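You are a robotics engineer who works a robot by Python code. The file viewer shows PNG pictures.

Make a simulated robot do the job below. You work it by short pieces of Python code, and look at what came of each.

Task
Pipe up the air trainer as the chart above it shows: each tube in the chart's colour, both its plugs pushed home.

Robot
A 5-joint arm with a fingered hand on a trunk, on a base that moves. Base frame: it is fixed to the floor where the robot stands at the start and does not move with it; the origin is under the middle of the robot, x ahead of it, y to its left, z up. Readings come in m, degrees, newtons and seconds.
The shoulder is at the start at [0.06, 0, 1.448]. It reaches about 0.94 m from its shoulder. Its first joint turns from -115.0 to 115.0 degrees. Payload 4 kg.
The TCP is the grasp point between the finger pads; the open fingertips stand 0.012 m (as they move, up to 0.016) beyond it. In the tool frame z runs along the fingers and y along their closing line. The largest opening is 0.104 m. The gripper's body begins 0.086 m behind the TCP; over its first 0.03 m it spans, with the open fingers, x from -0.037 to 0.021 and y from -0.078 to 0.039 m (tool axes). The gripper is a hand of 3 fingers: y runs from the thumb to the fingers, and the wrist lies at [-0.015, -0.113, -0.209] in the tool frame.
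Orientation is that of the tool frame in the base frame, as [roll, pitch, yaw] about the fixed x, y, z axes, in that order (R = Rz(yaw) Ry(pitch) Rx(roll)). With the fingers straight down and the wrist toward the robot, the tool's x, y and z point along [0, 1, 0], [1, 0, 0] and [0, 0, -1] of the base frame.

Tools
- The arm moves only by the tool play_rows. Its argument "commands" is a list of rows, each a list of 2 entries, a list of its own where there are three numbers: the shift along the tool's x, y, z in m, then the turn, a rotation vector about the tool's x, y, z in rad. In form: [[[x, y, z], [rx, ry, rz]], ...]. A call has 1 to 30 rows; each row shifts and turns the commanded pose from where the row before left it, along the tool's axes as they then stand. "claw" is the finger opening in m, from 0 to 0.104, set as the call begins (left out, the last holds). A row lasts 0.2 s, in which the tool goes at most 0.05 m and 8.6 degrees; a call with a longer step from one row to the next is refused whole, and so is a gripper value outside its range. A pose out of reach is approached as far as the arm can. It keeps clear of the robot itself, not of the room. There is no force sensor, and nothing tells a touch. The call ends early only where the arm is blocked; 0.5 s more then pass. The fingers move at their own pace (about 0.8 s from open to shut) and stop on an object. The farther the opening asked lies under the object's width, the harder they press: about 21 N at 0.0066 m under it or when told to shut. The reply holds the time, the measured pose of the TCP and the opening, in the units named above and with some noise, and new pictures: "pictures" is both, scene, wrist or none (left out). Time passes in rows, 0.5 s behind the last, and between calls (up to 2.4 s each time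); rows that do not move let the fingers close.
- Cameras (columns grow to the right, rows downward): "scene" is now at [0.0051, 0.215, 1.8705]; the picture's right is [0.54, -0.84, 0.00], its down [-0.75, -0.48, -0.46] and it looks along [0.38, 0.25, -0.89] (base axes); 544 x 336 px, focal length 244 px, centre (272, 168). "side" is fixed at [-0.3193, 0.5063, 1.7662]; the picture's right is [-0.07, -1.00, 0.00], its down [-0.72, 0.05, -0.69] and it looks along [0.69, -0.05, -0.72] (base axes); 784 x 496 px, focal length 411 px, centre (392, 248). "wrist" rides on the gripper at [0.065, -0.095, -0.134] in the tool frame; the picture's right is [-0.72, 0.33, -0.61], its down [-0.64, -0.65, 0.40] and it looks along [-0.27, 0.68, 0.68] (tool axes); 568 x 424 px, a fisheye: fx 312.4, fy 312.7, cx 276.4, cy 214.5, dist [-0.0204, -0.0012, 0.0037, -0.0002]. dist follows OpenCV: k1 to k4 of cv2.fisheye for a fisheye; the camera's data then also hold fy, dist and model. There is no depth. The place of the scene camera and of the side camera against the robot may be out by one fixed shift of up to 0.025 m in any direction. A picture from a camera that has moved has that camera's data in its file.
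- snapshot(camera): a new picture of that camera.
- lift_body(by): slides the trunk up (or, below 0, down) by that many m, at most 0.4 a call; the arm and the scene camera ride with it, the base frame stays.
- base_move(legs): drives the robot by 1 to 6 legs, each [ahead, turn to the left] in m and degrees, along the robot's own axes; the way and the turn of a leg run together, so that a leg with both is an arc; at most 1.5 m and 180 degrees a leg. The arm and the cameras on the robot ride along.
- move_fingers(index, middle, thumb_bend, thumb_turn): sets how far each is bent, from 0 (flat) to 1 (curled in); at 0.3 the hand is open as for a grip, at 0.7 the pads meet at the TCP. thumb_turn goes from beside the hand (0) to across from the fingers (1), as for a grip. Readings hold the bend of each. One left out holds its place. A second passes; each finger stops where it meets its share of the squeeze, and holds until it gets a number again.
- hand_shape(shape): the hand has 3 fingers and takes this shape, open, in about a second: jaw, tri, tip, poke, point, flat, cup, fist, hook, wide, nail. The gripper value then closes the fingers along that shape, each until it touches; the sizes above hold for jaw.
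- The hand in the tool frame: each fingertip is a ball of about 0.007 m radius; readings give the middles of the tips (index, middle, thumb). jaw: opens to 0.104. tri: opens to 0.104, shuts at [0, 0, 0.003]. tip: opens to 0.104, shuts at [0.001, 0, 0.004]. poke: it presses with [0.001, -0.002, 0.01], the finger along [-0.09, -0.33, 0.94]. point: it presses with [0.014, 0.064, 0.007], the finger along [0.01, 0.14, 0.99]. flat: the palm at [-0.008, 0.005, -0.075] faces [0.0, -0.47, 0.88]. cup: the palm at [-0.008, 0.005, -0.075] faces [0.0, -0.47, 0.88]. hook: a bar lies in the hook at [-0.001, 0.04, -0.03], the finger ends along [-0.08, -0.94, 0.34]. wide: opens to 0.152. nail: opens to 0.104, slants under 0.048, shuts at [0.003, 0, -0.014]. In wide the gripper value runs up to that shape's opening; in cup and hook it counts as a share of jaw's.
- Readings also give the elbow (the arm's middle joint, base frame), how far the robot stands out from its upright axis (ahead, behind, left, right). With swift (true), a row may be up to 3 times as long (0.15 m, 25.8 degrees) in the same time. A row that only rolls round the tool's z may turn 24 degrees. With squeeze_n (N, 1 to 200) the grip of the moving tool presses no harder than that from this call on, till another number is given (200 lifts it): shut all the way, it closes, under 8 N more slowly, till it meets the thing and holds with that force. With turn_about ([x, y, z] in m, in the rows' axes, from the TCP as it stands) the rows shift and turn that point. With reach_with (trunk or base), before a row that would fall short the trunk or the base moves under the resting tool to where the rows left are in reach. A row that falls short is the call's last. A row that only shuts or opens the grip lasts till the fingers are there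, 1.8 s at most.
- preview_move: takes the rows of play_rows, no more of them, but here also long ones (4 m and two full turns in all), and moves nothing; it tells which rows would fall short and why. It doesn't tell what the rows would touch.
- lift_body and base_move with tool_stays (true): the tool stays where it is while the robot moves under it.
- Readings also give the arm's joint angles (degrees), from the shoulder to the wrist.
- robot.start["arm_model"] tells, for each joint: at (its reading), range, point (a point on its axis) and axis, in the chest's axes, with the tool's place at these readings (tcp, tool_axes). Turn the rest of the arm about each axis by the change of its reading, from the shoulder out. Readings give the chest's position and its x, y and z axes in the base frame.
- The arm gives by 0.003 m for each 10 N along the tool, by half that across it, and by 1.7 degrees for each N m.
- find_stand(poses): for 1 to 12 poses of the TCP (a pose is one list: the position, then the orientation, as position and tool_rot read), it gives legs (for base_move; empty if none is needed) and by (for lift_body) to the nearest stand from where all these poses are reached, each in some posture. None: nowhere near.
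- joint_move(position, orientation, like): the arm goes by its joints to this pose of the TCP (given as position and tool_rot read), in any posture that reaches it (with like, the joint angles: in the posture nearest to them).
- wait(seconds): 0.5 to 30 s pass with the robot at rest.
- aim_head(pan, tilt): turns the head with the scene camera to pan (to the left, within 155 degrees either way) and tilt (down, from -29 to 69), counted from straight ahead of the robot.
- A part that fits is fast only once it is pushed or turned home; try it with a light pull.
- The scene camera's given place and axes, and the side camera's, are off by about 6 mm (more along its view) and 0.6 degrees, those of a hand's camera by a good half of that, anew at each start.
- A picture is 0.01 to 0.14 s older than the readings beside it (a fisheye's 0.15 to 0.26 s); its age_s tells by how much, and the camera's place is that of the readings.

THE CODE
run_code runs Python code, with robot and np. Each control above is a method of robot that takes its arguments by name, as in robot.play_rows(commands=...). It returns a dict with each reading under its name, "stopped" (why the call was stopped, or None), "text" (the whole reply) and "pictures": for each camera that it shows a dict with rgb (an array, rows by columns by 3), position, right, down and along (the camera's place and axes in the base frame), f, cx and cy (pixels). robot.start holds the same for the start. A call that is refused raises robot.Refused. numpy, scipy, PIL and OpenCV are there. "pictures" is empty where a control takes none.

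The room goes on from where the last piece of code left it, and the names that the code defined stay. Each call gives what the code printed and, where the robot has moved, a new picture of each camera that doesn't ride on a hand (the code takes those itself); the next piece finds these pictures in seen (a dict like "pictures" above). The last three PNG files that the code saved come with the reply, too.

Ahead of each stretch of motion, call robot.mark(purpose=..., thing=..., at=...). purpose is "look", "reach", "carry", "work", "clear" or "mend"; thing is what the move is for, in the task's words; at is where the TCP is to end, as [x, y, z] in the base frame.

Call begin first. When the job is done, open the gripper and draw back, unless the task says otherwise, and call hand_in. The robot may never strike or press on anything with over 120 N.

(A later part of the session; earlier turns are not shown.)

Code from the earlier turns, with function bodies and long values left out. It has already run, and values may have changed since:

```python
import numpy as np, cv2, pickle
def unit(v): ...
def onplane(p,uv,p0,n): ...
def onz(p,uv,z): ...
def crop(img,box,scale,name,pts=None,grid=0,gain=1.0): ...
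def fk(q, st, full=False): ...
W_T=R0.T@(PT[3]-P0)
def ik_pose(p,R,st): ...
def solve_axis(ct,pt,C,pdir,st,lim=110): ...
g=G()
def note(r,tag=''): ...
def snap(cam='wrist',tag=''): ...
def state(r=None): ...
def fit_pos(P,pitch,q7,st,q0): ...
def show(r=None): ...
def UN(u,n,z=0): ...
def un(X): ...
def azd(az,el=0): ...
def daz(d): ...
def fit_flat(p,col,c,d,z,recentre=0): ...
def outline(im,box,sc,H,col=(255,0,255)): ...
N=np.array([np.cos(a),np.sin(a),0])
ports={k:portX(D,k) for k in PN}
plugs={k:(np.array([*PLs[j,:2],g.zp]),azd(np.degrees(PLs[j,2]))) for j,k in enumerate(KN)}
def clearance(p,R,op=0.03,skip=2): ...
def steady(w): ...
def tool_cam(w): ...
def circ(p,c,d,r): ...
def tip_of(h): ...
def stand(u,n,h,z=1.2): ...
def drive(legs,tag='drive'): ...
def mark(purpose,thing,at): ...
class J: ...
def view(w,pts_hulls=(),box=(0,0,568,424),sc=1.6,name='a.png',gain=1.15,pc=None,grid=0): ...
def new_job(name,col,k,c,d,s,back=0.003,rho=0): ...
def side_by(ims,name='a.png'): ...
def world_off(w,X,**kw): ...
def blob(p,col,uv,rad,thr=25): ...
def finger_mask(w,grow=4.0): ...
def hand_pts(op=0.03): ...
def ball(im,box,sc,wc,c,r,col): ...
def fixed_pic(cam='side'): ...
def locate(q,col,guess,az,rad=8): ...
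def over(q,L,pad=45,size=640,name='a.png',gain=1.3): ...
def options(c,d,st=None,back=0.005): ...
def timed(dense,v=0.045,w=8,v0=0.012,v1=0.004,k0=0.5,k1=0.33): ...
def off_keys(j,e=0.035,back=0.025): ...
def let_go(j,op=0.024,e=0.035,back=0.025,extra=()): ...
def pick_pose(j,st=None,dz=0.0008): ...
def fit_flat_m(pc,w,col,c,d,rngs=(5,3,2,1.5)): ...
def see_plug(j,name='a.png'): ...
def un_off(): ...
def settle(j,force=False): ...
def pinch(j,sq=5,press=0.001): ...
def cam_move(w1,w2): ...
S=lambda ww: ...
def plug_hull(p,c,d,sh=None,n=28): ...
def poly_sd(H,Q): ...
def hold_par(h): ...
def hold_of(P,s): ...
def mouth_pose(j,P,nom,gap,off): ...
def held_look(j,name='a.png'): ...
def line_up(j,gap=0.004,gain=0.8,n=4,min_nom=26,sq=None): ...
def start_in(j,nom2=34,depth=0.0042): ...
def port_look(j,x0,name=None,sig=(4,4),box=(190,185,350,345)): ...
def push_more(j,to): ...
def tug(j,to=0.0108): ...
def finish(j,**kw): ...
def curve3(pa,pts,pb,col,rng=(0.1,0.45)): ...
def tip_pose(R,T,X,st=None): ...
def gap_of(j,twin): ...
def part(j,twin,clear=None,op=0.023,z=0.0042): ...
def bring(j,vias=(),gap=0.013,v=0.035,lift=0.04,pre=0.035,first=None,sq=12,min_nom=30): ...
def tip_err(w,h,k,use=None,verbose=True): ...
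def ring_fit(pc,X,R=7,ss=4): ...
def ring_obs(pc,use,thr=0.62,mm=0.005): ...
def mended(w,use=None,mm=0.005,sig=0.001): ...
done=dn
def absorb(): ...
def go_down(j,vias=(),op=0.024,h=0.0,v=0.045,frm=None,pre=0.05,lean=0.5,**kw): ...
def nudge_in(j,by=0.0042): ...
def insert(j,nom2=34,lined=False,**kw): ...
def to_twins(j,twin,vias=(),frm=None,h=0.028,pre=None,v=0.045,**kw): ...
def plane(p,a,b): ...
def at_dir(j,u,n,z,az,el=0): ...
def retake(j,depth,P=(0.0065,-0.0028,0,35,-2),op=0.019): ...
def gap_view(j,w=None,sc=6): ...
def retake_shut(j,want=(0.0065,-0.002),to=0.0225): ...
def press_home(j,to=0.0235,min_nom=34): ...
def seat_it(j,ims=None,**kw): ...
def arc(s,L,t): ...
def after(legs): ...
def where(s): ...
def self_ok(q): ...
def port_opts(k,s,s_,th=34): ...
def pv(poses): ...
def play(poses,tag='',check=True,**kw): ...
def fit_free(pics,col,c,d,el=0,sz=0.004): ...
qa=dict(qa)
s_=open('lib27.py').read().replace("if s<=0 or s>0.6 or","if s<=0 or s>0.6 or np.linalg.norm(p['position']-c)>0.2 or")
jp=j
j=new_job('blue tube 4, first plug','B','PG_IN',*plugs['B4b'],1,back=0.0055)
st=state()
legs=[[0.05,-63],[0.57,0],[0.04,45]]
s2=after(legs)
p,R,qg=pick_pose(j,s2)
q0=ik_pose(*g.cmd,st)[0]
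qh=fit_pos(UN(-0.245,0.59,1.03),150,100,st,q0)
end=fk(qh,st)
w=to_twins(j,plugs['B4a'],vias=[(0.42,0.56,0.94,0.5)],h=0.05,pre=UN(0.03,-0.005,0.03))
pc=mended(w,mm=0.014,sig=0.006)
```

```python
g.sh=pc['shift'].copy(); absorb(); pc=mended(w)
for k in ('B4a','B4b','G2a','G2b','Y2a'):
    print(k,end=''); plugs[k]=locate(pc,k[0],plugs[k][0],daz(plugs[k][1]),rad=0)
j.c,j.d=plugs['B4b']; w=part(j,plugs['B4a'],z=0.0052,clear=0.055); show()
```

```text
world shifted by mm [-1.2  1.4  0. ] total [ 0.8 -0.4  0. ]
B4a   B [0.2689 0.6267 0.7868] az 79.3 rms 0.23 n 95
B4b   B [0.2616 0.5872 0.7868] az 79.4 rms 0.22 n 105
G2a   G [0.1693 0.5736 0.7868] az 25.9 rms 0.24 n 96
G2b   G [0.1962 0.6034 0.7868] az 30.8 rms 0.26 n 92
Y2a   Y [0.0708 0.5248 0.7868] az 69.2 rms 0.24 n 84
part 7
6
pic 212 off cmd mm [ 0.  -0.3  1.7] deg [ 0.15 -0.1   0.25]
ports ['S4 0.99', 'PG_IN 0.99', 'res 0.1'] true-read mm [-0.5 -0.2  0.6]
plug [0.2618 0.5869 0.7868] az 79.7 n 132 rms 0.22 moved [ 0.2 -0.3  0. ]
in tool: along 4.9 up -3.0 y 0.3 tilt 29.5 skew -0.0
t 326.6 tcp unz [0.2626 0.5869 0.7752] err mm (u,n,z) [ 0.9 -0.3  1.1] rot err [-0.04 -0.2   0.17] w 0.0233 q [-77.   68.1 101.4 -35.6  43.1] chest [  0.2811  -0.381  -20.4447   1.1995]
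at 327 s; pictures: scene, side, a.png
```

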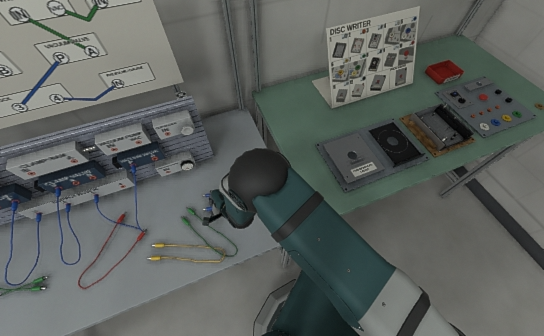

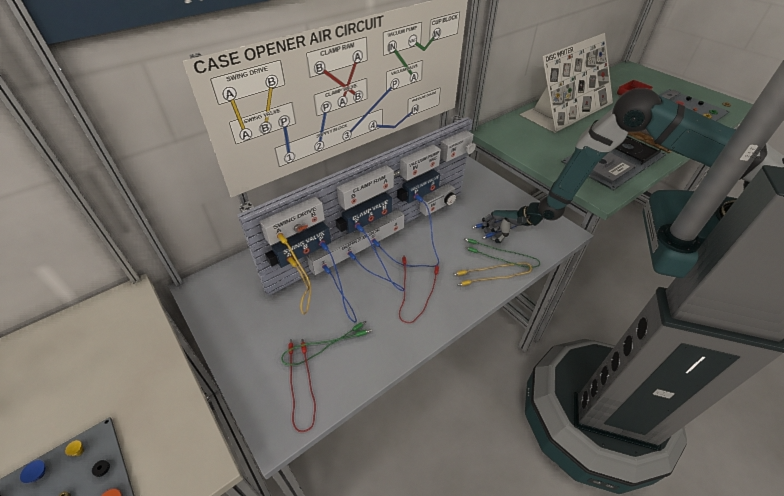

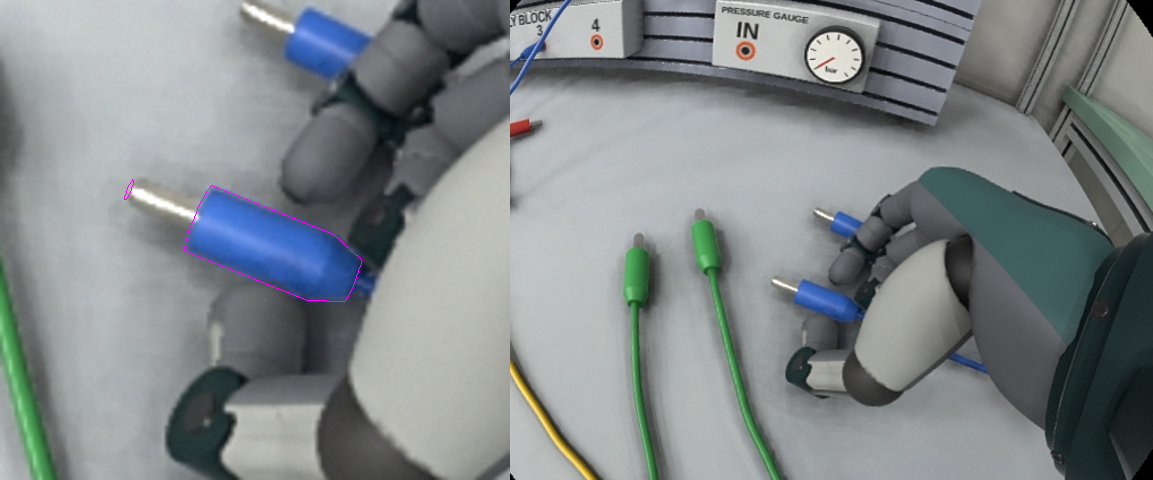

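```python
pinch(j); g.off=np.array([0,0,-0.0012])
w=bring(j,first=UN(-0.002,0.004,0.035),vias=[(0.235,0.645,0.835,0.35),(0.18,0.675,0.84,0.75)],pre=0.025,min_nom=29)
```

```text
eased 0.4 mm, closed to 0.012
19 min clearance table 0.013 panel 0.025 q [-82.  77.  55.  22. 139.]
t 332.0 tcp unz [0.1515 0.7232 0.8315] err mm (u,n,z) [ 0.3 -0.7  0.7] rot err [ 0.08 -0.03  0.01] w 0.0063 q [-82.5  77.1  55.4  21.4 139.3] chest [  0.2812  -0.3808 -20.4447   1.1995]
held: along 5.2 up -4.1 y 0.4 tilt 29.1 skew -3.2 n 111 rms 0.27 w 0.0063
   pic 213 tip-port mm [ -2.6 -11.1   2.2] cmd [ -1.8 -13.4  -0.8] az 2.0 el 2.6 ['VV_A 0.98', 'PG_IN 0.97', 'res 0.3'] true-read [0.1 2.2 1.5]
at 332 s; pictures: scene, side, a.png
```

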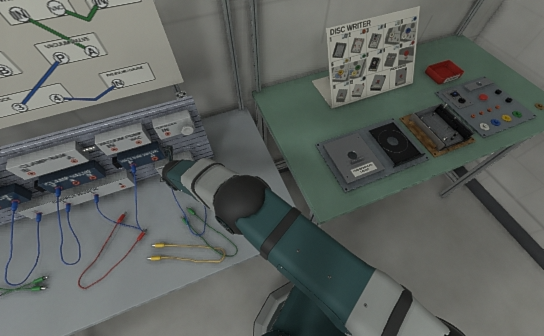

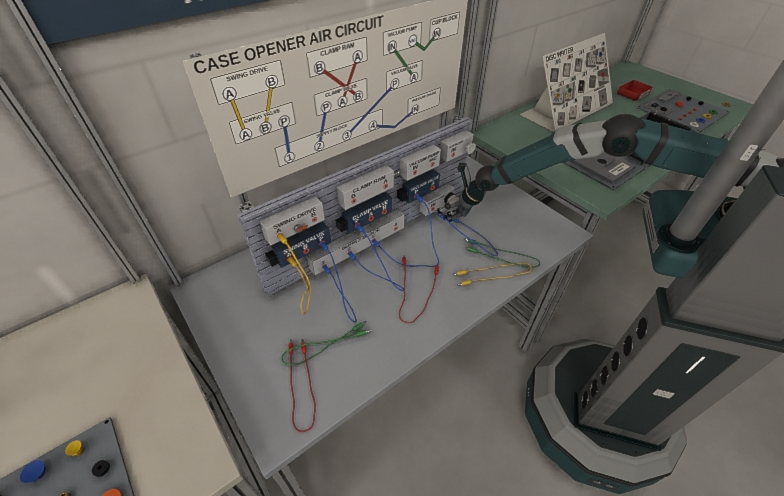

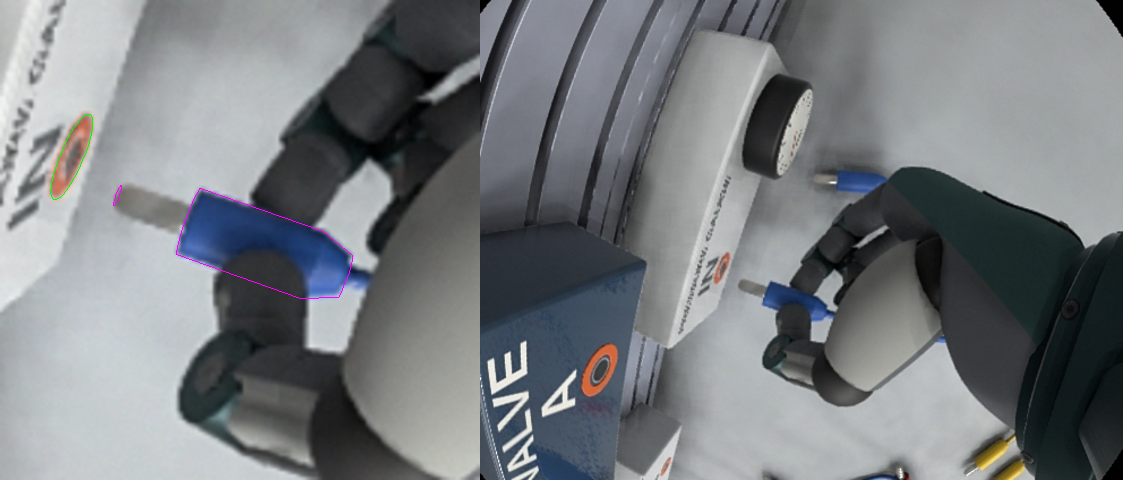

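```python
insert(j,min_nom=29)
```

```text
world shifted by mm [ 0.1 -0.8  0. ] total [ 0.9 -1.2  0. ]
min clearance table 0.026 panel 0.010
held: along 5.2 up -4.2 y 0.4 tilt 30.1 skew -2.5 n 110 rms 0.27 w 0.0063
   pic 214 tip-port mm [-0.5 -1.5 -0.3] cmd [ 0.3 -4.1 -3.1] az 0.6 el -1.0 ['VV_A 0.99', 'PG_IN 0.93', 'res 0.2'] true-read [-0.5  1.5  1.8]
off [ 0.8  0.  -2.8]
min clearance table 0.022 panel 0.006
pic 215 PG_IN depth 4.7 mm az -0.9 el -0.7 off [ 0.2 -0.3] n 98 rms 0.26 sd [0.2 0.6 1.7]
    ['VV_A 0.99', 'PG_IN 0.88', 'res 0.2'] in tool: along 4.4 up -3.7 y -0.0 tilt 33.7 skew -1.5
off [ 0.7  0.  -2.7]
   behind cmd 8.4 mm, w 0.0059
pic 216 PG_IN depth 13.8 mm az -1.8 el 5.0 off [ 0.4 -0.7] n 105 rms 0.32 sd [0.1 0.6 1.4]
    ['PG_IN 0.67', 'res 0.2'] in tool: along -0.4 up -4.5 y 1.0 tilt 29.8 skew -5.0
   ahead of cmd 1.5 mm, w 0.0045
pic 217 PG_IN depth 13.9 mm az -3.8 el 5.8 off [-0.1 -0.2] n 96 rms 0.23 sd [0.1 0.5 1.3]
    ['PG_IN 0.73', 'res 0.0'] in tool: along 3.1 up -5.2 y 0.7 tilt 27.7 skew -4.2
HOME PG_IN
at 339 s; pictures: scene, side, a.png
```

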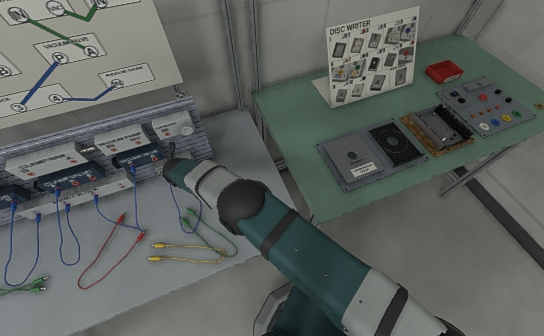

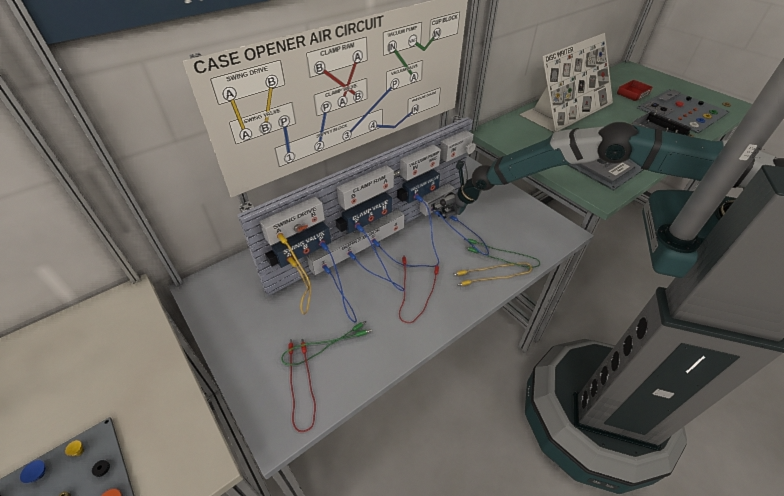

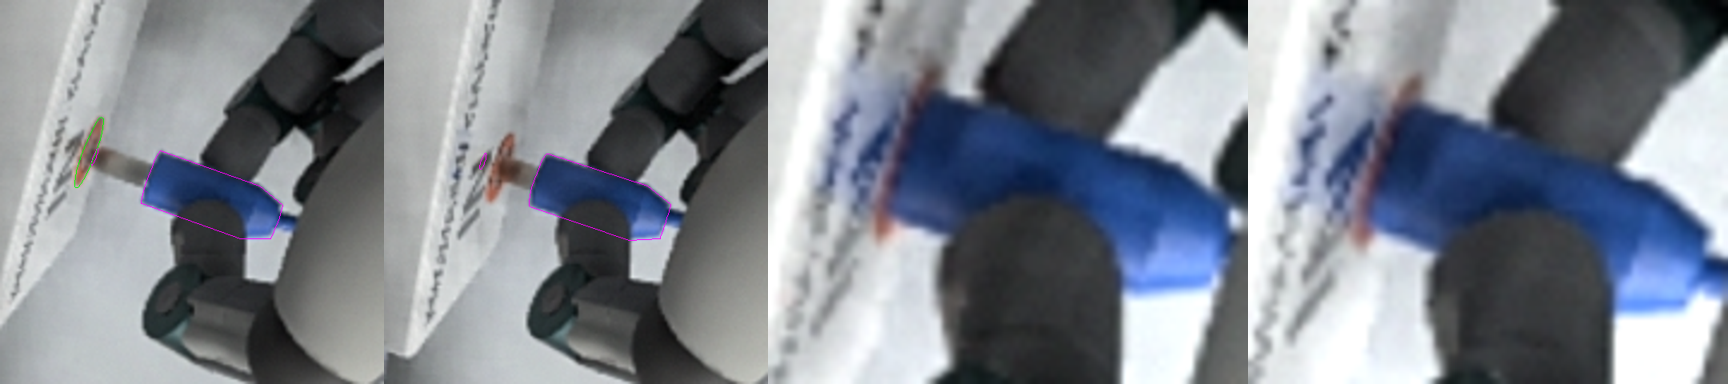

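```python
w=steady(snap()); pc=mended(w); q=fixed_pic()
side_by([crop(w['rgb'],(200,60,420,280),3,None,grid=20,gain=1.4),crop(q['rgb'],(420,180,540,300),5.5,None,grid=10,gain=1.4)])
```

```text
side 219 9 ports; shift unz mm [ 1.6 -1.6  1.2] turn deg [-0.05  0.01  0.06] res 0.04
at 339 s; pictures: a.png
```

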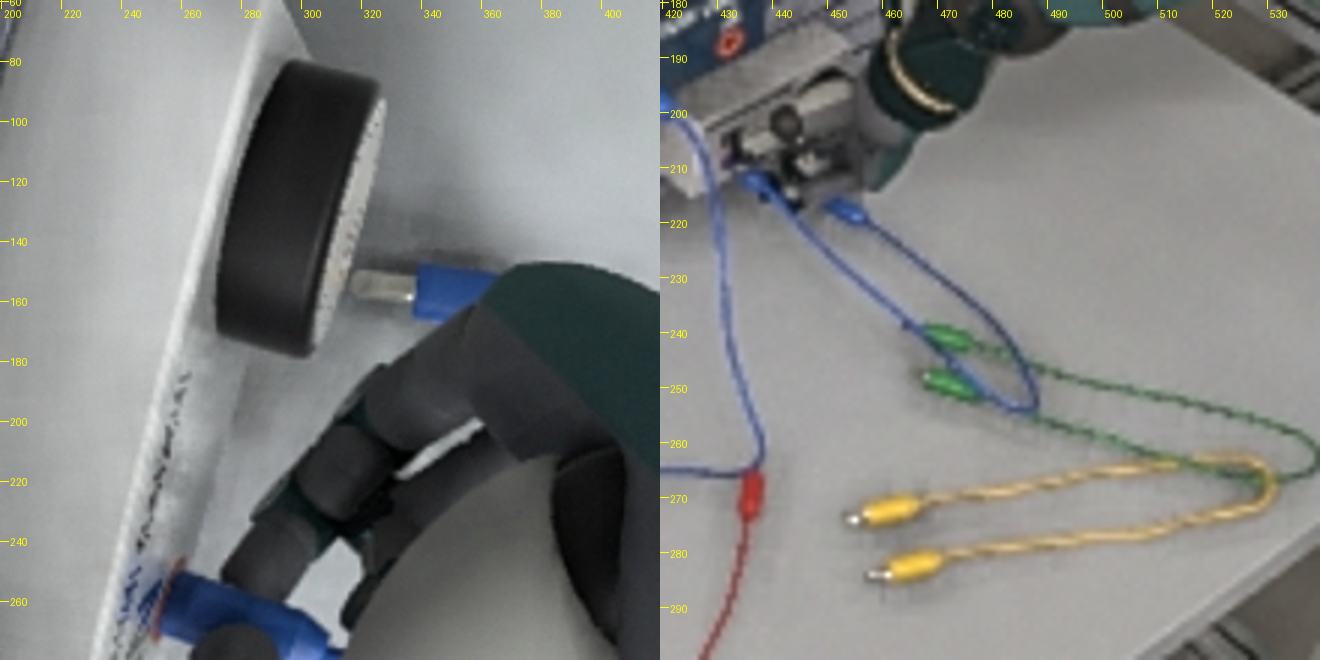

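```python
r=locate(q,'B',(453.5,218),20,rad=3); tipX=onz(pc,(316,155.5),g.zp); fr=onz(pc,(338,157),g.zp); print(un(tipX),un(fr),daz(tipX-fr))
r2=fit_flat(pc,'B',fr-0.012*r[1],r[1],g.zp); print(un(r2[0]),daz(r2[1]),r2[3],len(r2[2]))
c,d=r2[0],unit(r[1]+r2[1]); print(daz(d))
for uv in ((465,225),(477,234),(485,245),(487,253)): print(un(onz(q,uv,0.784)))
for u,n in ((-0.25,0.14),(-0.2,0.14),(-0.15,0.14),(-0.1,0.14),(-0.05,0.14)):
    s_=stand(u-0.06*np.sin(np.radians(60)),n-0.03,-60); print(where(s_)); options(c,d,s_); port_opts('S4',1,s_)
```

```text
B [0.2277 0.7219 0.7868] az 14.7 rms 0.44 n 24
[0.2222 0.7496 0.7868] [0.2254 0.7352 0.7868] 12.530682258888913
[0.2277 0.7238 0.7868] 10.067482145136243 0.3157417183060147 62
12.40366918017234
[0.2372 0.6721 0.784 ]
[0.238  0.6152 0.784 ]
[0.2213 0.5623 0.784 ]
[0.1999 0.533  0.784 ]
base [-0.302  0.11 ] heading -60 shoulder [-0.25  0.14]
  s 1 tilt 32.7 [-18.  84.  58. -10.  47.] [0.006 3.    0.031 2.   ]
   S4 s 1 rho 29 [-35.  64.  84.   2.  84.] [ 0.043  2.     0.01  19.   ] cam [-0.016  0.73   1.005] wrist [-0.024  0.622  1.03 ]
base [-0.252  0.11 ] heading -60 shoulder [-0.2   0.14]
  s 1 tilt 36.9 [-21.  80.  70. -20.  51.] [0.004 7.    0.031 2.   ]
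   S4 s 1 rho 31 [-39.  63.  88.   1.  89.] [ 0.042  2.     0.01  19.   ] cam [-0.009  0.73   1.005] wrist [-0.016  0.622  1.031]
base [-0.202  0.11 ] heading -60 shoulder [-0.15  0.14]
  s 1 tilt 42.3 [-24.  78.  79. -31.  57.] [0.002 7.    0.032 2.   ]
   S4 s 1 rho 34 [-44.  61.  92.  -1.  94.] [ 0.04  6.    0.01 19.  ] cam [-0.001  0.73   1.006] wrist [-0.007  0.622  1.031]
base [-0.152  0.11 ] heading -60 shoulder [-0.1   0.14]
  s 1 tilt 49.6 [-28.  78.  86. -43.  63.] [-0.     7.     0.032  2.   ]
   S4 s 1 rho 36 [-48.  60.  94.  -2.  99.] [ 0.038  6.     0.01  19.   ] cam [0.006 0.73  1.005] wrist [0.001 0.622 1.031]
base [-0.102  0.11 ] heading -60 shoulder [-0.05  0.14]
  s 1 tilt 60.6 [-32.  81.  90. -58.  71.] [-0.005  7.     0.033  2.   ]
   S4 s 1 rho 39 [-53.  60.  96.  -2. 104.] [ 0.036  6.     0.01  19.   ] cam [0.013 0.73  1.005] wrist [0.009 0.622 1.031]
at 339 s; pictures: none, as the robot has not moved
```

```python
plugs['B4a']=(c,d)
wc=tool_cam(g.pics[114]); X=np.array([1.,0,0])
for nm,uv in (('DIP',(296,229)),('PIP',(321,199)),('MCP',(350,185))):
    print(nm,[np.round(1e3*onplane(wc,uv,[a,0,0],X),1).tolist() for a in (0.002,0.005,0.008)])
src='''
def hand_caps(op=0.012):
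    """capsules (a, b, r) of the nail-shaped hand in the tool frame"""
    h=op/2+0.005; k=h-0.011
    I=[(.003,h,-.0138),(.003,h+.0145,-.0185),(.004,.043+.8*k,-.032),(.005,.040+.3*k,-.070)]; T=[(.003,-h-.002,-.015),(.003,-h-.025,-.0235),(.004,-.040-.6*k,-.058),(-.005,-.03,-.095)]
    M=[(-.009,-.003,-.055),(-.011,.004,-.036),(-.013,.030,-.035),(-.013,.038,-.072)]
    C=[(I[0],I[1],.0078),(I[1],I[2],.009),(I[2],I[3],.010),(T[0],T[1],.0085),(T[1],T[2],.0105),(T[2],T[3],.019),(M[0],M[1],.008),(M[1],M[2],.009),(M[2],M[3],.010)]
    C+=[((.004,.03,-.075),(0,-.005,-.115),.018),((-.018,.03,-.075),(-.018,-.005,-.115),.018),((-.01,-.04,-.112),(-.015,-.085,-.17),.038),((-.015,-.085,-.17),tuple(W_T),.046),((.015,-.085,-.16),(.066,-.097,-.138),.006),((.067,-.097,-.137),(.068,-.099,-.139),.013)]
    return C
CAPN='i1 i2 i3 t1 t2 t3 m1 m2 m3 back1 back2 body wrist stalk cam'.split()
def cap_pts(p,R,op=0.012):
    P=[];r=[];n=[]
    for i,(a,b,rr) in enumerate(hand_caps(op)):
        for f in np.linspace(0,1,7): P.append(np.array(a)*(1-f)+np.array(b)*f); r.append(rr); n.append(i)
    return p+np.array(P)@R.T,np.array(r),n
def near_plugs(p,R,op=0.012,skip=None,ks=None):
    X,r,n=cap_pts(p,R,op); out=[]
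    for k in ks or done:
        if k==skip: continue
        V=X-ports[k]; t=-V@N
        for nm,lo,hi,rr in(('plug',0,.027,.0065),('tube',.031,.09,.002)):
            dd=np.linalg.norm(V+np.outer(np.clip(t,lo,hi),N),axis=1)-r-rr; i=dd.argmin()
            if dd[i]<0.012: out.append('%s %s %s %.0f'%(k,nm,CAPN[n[i]],dd[i]*1e3)+(' @%.0f'%(1e3*np.clip(t[i],lo,hi)) if nm=='tube' else ''))
    return out
def port_opts(k,s,s_,th=34,ks=None):
    try:
        h=hold_of([0.0045,-0.004,0,th,0],s); L=solve_axis(tip_of(h),h[1],ports[k]+0.022*N,N,s_); rho,p,R,q=L[0]; p2=p-0.007*N
        print('  ',k,'s',s,'rho %.0f'%rho,np.round(q),np.array(clearance(p2,R,0.012)),near_plugs(p2,R,0.012,k,ks),'| open',near_plugs(p2,R,0.02,k,ks))
    except Exception as e: print('  ',k,'out of reach',e)
'''
open('lib47.py','w').write(src); exec(src)
ims=[]
for ww,op in ((g.pics[114],0.012),(g.pics[109],0.026)):
    wc=tool_cam(ww); box=(200,130,460,390); im=crop(ww['rgb'],box,2.6,None,gain=1.8)
    for a,b,r in hand_caps(op)[:11]:
        P=np.vstack([circ(wc,np.array(e),unit(np.array(e)-wc['position']),r) for e in (a,b)]); outline(im,box,2.6,P[cv2.convexHull(P.astype(np.float32),returnPoints=False).ravel()],(255,255,0))
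    ims.append(im)
side_by(ims)
for u in (0.05,-0.1,-0.18,-0.28,-0.38):
    s_=stand(u-0.052,0.11,-60); print(u)
    for th in (34,45): port_opts('CV_A',-1,s_,th)
```

```text
DIP [[2.0, 29.9, -11.9], [5.0, 24.1, -17.6], [8.0, 18.3, -23.4]]
PIP [[2.0, 48.3, -27.4], [5.0, 41.7, -32.4], [8.0, 35.1, -37.4]]
MCP [[2.0, 43.9, -52.1], [5.0, 37.5, -55.9], [8.0, 31.1, -59.8]]
0.05
   CV_A s -1 rho -34 [-76.  50.  90.  12. -94.] [0.135 2.    0.004 7.   ] ['CV_P plug i3 -10', 'CV_P tube i3 -11 @34'] | open ['CV_P plug i3 -9', 'CV_P tube i3 -9 @34']
   CV_A s -1 rho -35 [ -76.   48.   97.   -2. -101.] [0.134 2.    0.008 7.   ] ['CV_P plug m3 -6', 'CV_P tube i3 -11 @43'] | open ['CV_P plug m3 -6', 'CV_P tube i3 -9 @43']
-0.1
   CV_A s -1 rho -41 [ -63.   48.   95.   10. -109.] [0.131 2.    0.004 7.   ] ['CV_P plug m3 -10', 'CV_P tube i3 -8 @38'] | open ['CV_P plug m3 -10', 'CV_P tube i3 -6 @38']
   CV_A s -1 rho -45 [ -63.   47.  102.   -3. -118.] [0.129 2.    0.008 7.   ] ['CV_P plug m3 -13', 'CV_P tube back1 -9 @60'] | open ['CV_P plug m3 -13', 'CV_P tube back1 -9 @60']
-0.18
   CV_A s -1 rho -45 [ -55.   48.   95.   10. -117.] [0.13  2.    0.004 7.   ] ['CV_P plug m3 -12', 'CV_P tube i3 -6 @42'] | open ['CV_P plug m3 -12', 'CV_P tube i3 -4 @42']
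   CV_A s -1 rho -50 [ -55.   47.  102.   -3. -127.] [0.125 4.    0.008 7.   ] ['CV_P plug m3 -15', 'CV_P tube back1 -13 @60'] | open ['CV_P plug m3 -15', 'CV_P tube back1 -13 @60']
-0.28
   CV_A s -1 rho -49 [ -46.   50.   91.   11. -127.] [0.127 2.    0.004 7.   ] ['CV_P plug m3 -15', 'CV_P tube back1 -5 @51'] | open ['CV_P plug m3 -15', 'CV_P tube back1 -5 @51']
   CV_A s -1 rho -56 [ -46.   49.   98.   -3. -138.] [0.12  4.    0.008 7.   ] ['CV_P plug m3 -10', 'CV_P tube back1 -16 @60'] | open ['CV_P plug m3 -10', 'CV_P tube back1 -16 @60']
-0.38
   CV_A s -1 rho -54 [ -38.   54.   84.   13. -137.] [0.124 4.    0.004 7.   ] ['CV_P plug m3 -13', 'CV_P tube back1 -7 @51'] | open ['CV_P plug m3 -13', 'CV_P tube back1 -7 @51']
   CV_A s -1 rho -63 [ -38.   53.   92.   -3. -148.] [0.115 4.    0.008 7.   ] ['CV_P plug m3 -4', 'CV_P tube back1 -14 @64'] | open ['CV_P plug m3 -4', 'CV_P tube back1 -14 @64']
at 339 s; pictures: a.png
```

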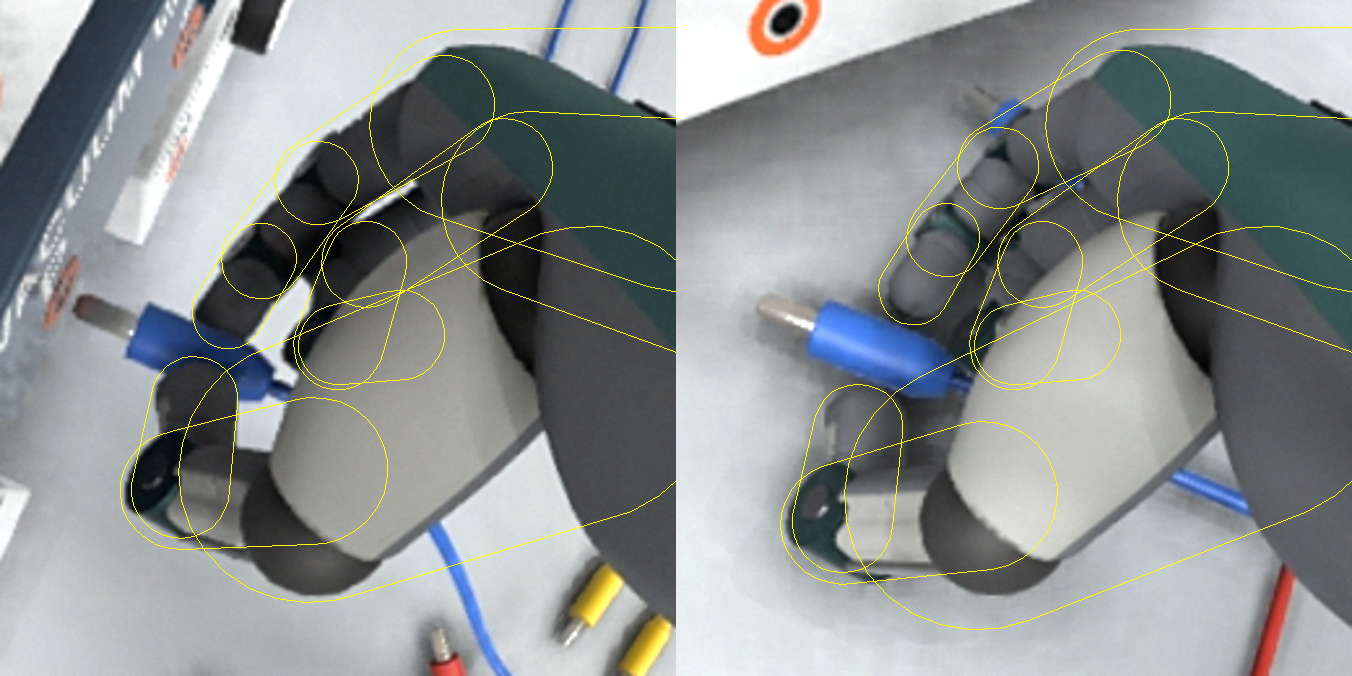

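```python
import inspect,glob,re,os
names=['new_job','options','go_down','to_twins','part','see_plug','pinch','bring','at_dir','insert','line_up','start_in','press_home','tug','let_go','retake','retake_shut','seat_it','fixed_pic','locate','port_opts','hand_caps','near_plugs']
def src(name):
    out=None
    for i in range(0,80):
        fn=f'lib{i}.py'
        if not os.path.exists(fn): continue
        t=open(fn).read()
        import ast
        try: tree=ast.parse(t)
        except Exception as e: continue
        for node in tree.body:
            if isinstance(node,ast.FunctionDef) and node.name==name:
                out=(fn,ast.get_source_segment(t,node))
    return out
for n_ in names:
    s_=src(n_)
    if s_: print('#',s_[0]); print(s_[1])
    else: print('# missing',n_)
```

```text
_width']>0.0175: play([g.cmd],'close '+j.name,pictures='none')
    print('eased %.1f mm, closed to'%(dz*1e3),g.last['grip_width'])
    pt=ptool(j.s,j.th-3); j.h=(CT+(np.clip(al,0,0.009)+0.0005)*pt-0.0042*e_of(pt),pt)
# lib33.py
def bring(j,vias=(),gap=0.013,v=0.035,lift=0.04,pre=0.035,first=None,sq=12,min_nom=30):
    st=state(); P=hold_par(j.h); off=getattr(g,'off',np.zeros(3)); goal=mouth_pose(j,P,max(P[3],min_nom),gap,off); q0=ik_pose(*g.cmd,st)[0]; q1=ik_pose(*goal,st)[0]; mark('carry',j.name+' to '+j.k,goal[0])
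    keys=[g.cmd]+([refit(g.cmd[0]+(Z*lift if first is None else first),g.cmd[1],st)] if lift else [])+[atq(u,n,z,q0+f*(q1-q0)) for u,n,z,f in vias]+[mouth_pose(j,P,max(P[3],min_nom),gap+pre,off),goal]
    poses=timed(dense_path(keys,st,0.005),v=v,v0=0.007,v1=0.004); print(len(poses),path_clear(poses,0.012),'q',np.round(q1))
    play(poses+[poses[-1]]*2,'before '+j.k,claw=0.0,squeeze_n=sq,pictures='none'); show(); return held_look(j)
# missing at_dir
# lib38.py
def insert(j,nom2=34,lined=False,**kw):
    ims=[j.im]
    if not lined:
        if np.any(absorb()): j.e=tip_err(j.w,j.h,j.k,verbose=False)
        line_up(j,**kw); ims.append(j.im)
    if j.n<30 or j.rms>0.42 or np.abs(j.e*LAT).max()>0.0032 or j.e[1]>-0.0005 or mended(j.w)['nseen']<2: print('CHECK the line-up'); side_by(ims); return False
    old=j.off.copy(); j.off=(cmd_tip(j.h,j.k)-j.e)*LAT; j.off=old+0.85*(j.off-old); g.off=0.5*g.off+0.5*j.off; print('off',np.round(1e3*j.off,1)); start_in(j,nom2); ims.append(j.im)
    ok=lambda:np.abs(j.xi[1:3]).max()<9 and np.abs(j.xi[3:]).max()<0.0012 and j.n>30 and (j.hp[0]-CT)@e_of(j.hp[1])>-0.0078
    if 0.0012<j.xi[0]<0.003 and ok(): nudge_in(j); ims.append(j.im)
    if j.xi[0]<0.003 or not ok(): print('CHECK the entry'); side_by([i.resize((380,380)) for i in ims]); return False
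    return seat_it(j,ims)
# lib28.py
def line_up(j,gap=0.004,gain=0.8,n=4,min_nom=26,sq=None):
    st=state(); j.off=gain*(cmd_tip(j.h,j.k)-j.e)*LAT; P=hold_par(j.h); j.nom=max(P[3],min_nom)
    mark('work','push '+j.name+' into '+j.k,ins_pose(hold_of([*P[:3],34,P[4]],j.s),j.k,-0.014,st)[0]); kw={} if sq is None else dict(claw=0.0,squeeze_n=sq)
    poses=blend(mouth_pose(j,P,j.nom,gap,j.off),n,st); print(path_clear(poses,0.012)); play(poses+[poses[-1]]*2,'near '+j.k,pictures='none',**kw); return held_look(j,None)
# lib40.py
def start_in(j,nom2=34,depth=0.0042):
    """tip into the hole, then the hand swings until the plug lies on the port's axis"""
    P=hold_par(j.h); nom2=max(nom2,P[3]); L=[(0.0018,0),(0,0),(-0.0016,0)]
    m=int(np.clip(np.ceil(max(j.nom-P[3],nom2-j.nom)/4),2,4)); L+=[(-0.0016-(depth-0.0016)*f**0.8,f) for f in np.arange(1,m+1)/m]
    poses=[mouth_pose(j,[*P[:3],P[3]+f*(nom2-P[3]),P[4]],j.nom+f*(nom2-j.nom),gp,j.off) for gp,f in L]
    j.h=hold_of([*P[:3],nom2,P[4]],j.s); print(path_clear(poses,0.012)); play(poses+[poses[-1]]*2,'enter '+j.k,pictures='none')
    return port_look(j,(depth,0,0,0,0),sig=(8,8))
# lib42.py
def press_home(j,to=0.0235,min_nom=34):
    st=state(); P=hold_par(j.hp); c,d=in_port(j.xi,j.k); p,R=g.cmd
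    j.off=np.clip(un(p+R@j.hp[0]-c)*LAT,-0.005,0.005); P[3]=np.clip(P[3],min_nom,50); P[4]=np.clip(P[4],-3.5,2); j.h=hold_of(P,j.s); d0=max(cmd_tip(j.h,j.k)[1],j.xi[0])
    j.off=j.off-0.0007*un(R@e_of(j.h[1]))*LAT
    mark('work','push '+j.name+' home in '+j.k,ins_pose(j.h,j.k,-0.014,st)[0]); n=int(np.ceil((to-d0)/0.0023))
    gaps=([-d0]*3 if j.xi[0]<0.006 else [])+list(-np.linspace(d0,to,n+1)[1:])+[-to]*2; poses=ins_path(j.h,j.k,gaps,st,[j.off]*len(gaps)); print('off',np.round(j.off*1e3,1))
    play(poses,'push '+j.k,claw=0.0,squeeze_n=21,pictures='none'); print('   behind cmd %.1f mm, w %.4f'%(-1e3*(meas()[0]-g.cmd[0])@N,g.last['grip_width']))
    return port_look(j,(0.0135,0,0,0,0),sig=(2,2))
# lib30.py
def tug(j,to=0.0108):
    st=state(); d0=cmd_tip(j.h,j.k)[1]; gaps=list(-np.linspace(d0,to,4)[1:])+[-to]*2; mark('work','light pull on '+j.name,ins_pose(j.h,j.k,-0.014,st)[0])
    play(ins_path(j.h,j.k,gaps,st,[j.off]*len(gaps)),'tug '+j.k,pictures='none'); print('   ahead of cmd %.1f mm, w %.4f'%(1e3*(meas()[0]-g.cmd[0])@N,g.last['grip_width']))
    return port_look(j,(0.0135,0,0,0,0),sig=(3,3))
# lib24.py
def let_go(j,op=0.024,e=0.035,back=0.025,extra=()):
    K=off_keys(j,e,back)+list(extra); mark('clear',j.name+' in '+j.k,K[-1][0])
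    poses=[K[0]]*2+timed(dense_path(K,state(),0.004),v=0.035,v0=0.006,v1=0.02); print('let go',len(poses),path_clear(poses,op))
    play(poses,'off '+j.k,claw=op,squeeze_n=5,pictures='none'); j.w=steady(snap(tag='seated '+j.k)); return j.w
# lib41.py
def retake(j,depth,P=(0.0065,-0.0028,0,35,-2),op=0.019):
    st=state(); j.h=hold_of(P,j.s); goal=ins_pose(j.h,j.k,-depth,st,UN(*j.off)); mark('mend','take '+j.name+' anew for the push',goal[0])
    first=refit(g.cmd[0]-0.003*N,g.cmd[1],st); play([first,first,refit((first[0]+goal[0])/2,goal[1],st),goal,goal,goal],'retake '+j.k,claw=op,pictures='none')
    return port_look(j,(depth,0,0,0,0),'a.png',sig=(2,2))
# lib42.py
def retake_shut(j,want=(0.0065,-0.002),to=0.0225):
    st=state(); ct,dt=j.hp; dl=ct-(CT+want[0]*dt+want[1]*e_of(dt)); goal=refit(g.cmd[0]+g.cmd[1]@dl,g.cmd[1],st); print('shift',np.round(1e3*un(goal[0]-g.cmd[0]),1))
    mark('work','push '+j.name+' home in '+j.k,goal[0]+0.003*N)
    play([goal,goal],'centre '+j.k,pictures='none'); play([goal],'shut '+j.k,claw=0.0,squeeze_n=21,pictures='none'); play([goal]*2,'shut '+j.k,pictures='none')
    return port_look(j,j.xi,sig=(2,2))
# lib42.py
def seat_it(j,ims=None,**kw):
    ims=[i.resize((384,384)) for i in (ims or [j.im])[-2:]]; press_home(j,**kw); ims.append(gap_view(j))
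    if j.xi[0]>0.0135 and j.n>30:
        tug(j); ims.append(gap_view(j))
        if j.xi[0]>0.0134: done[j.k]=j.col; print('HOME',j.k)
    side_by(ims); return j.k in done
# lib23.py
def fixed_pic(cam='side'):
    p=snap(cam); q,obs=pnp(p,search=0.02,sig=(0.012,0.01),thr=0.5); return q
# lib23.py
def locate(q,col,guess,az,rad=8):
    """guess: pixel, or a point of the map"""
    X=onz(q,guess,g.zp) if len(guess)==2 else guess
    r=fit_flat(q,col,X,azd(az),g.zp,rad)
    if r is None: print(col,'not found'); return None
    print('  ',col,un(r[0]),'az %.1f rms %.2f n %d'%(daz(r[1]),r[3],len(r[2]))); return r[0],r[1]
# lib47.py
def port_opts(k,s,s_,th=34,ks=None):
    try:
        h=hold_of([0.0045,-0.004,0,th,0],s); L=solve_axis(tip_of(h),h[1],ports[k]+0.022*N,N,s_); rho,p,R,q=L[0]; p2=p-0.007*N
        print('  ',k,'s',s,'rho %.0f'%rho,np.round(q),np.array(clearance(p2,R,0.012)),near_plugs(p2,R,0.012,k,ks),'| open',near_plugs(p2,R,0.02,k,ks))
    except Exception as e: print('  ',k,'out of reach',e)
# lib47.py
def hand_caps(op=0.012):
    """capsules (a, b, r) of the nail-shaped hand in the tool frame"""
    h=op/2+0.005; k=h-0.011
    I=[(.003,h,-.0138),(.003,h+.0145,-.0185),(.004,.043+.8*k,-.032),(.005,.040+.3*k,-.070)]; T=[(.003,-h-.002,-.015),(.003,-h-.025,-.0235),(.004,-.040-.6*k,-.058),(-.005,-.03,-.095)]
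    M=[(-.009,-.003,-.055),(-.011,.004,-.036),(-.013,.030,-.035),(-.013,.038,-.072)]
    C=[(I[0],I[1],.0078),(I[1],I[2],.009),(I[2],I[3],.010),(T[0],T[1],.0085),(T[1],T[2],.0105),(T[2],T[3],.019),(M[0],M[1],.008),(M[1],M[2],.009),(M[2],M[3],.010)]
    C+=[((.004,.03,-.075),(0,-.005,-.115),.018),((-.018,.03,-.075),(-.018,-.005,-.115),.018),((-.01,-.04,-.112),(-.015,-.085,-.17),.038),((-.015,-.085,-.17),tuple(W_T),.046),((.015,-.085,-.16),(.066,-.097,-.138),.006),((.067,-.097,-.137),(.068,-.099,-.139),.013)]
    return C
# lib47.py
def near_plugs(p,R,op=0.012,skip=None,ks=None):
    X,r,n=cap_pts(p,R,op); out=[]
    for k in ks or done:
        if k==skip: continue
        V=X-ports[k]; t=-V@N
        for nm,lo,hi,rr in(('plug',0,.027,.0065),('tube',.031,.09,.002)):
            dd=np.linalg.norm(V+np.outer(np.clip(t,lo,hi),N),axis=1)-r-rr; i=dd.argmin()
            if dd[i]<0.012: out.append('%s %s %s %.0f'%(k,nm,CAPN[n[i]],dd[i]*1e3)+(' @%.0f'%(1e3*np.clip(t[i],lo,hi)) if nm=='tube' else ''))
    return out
at 339 s; pictures: none, as the robot has not moved
```

```python
for n_ in ['new_job','options','go_down','to_twins','part','see_plug','pinch','off_keys','solve_axis','hold_of','hold_par','mouth_pose','ins_pose','e_of','ptool']:
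    s_=src(n_)
    if s_: print('#',s_[0]); print(s_[1])
    else: print('# missing',n_)
```

```text
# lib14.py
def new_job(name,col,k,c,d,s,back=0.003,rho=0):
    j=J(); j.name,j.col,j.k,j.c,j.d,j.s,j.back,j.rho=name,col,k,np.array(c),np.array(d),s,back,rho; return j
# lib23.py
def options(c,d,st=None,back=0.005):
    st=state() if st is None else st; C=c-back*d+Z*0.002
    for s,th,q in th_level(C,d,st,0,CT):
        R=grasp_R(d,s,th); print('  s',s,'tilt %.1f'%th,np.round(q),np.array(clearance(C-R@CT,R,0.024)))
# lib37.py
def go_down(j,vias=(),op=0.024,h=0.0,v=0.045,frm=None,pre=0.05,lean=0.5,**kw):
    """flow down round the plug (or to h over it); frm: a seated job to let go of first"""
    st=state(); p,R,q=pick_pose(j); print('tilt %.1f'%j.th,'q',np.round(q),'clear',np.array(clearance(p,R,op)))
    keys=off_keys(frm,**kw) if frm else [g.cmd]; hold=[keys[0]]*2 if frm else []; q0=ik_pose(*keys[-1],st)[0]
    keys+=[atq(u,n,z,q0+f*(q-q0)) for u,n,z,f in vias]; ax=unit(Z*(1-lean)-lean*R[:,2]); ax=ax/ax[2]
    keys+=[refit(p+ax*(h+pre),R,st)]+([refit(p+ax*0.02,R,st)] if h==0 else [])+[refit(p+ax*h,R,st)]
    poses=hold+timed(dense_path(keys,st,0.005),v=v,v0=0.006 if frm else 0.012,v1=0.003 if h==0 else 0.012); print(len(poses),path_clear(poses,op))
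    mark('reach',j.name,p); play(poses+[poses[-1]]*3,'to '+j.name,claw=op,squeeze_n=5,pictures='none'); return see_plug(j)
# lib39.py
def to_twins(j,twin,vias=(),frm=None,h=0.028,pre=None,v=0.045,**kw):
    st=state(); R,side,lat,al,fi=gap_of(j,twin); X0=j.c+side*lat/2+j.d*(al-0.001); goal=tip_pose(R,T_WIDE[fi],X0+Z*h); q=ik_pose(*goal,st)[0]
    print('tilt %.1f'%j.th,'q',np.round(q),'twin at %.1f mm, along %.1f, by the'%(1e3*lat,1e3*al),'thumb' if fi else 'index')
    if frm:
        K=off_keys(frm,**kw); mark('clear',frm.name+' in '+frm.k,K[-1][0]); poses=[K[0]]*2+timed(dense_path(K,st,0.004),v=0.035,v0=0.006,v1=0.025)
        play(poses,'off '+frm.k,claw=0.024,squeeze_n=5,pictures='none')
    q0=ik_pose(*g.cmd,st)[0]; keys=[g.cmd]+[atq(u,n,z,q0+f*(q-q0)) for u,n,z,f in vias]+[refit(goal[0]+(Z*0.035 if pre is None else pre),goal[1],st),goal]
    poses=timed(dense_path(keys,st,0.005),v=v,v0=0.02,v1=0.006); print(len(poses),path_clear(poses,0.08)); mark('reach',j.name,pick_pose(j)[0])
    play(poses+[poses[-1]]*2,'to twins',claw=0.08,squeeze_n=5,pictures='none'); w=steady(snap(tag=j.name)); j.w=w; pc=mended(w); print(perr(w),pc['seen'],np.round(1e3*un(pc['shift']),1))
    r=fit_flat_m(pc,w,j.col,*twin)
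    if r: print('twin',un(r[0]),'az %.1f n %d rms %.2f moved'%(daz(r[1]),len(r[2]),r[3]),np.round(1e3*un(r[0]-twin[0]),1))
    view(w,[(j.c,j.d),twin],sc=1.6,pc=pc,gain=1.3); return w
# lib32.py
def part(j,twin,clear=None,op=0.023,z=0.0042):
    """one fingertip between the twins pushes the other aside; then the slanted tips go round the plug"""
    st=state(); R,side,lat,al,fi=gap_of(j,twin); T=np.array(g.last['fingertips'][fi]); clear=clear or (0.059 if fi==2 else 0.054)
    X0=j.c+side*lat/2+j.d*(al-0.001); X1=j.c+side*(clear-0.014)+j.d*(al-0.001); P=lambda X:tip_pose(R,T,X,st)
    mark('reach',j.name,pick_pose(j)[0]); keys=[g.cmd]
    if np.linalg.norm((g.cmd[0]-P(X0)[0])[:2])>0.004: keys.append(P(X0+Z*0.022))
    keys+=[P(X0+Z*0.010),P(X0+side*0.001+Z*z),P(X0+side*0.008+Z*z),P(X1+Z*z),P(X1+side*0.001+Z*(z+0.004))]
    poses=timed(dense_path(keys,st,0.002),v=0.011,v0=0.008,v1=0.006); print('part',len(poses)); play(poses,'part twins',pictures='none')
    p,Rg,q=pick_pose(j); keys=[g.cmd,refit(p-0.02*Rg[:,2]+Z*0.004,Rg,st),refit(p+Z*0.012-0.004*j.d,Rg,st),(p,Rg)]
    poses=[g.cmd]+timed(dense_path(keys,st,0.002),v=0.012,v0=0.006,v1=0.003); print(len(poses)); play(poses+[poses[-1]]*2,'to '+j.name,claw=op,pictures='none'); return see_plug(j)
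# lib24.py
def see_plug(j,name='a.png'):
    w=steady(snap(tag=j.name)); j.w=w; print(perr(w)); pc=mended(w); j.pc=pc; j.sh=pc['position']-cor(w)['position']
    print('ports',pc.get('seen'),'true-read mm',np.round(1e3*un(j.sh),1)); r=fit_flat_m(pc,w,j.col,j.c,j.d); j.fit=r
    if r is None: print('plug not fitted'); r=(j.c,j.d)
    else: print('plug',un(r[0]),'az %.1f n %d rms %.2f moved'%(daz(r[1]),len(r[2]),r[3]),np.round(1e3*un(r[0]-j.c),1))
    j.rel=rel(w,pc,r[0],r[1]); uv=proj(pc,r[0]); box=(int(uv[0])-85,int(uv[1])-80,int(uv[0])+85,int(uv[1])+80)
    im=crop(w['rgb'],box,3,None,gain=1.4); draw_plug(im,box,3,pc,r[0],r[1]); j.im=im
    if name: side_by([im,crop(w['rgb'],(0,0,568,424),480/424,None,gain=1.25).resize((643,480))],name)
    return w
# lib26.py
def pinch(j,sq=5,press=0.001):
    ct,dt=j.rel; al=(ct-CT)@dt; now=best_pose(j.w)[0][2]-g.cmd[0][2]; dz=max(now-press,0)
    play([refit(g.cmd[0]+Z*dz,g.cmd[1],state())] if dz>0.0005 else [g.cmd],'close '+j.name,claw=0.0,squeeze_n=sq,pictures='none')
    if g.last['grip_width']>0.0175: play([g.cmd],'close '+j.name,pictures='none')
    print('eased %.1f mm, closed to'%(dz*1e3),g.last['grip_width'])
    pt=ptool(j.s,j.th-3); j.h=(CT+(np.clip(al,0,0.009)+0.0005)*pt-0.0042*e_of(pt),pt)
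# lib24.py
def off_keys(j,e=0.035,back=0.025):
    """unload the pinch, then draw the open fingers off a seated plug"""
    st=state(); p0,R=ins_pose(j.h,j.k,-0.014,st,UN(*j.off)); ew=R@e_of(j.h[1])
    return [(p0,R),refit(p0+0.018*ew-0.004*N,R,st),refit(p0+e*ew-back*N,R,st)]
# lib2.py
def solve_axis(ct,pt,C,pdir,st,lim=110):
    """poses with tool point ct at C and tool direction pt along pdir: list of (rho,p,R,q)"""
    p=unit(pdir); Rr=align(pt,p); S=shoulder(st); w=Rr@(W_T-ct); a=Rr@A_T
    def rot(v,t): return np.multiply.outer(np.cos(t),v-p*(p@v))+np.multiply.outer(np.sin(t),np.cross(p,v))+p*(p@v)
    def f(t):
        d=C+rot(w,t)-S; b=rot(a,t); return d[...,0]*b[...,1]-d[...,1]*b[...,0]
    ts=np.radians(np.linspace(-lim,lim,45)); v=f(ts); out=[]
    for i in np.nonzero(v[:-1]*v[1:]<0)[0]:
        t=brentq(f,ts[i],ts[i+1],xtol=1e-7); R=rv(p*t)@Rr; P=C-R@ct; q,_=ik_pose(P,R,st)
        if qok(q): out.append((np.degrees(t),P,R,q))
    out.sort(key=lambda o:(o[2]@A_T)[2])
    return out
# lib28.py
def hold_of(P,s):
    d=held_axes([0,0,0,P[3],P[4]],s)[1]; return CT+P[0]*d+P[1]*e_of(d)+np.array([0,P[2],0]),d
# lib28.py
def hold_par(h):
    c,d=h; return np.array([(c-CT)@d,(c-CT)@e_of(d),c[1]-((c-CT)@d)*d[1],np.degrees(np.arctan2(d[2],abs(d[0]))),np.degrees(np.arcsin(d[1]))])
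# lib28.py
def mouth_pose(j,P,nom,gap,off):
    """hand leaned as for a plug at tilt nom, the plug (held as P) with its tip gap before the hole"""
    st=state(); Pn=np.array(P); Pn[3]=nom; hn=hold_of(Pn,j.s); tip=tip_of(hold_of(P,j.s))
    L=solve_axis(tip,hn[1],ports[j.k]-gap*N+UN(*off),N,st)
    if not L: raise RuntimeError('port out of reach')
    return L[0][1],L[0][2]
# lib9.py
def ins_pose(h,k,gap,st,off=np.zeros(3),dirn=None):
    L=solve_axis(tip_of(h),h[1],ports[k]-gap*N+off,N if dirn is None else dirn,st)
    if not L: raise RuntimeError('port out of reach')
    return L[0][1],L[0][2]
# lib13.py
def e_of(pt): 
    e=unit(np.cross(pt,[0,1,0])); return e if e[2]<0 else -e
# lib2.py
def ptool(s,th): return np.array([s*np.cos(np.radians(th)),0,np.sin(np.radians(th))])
at 339 s; pictures: none, as the robot has not moved
```

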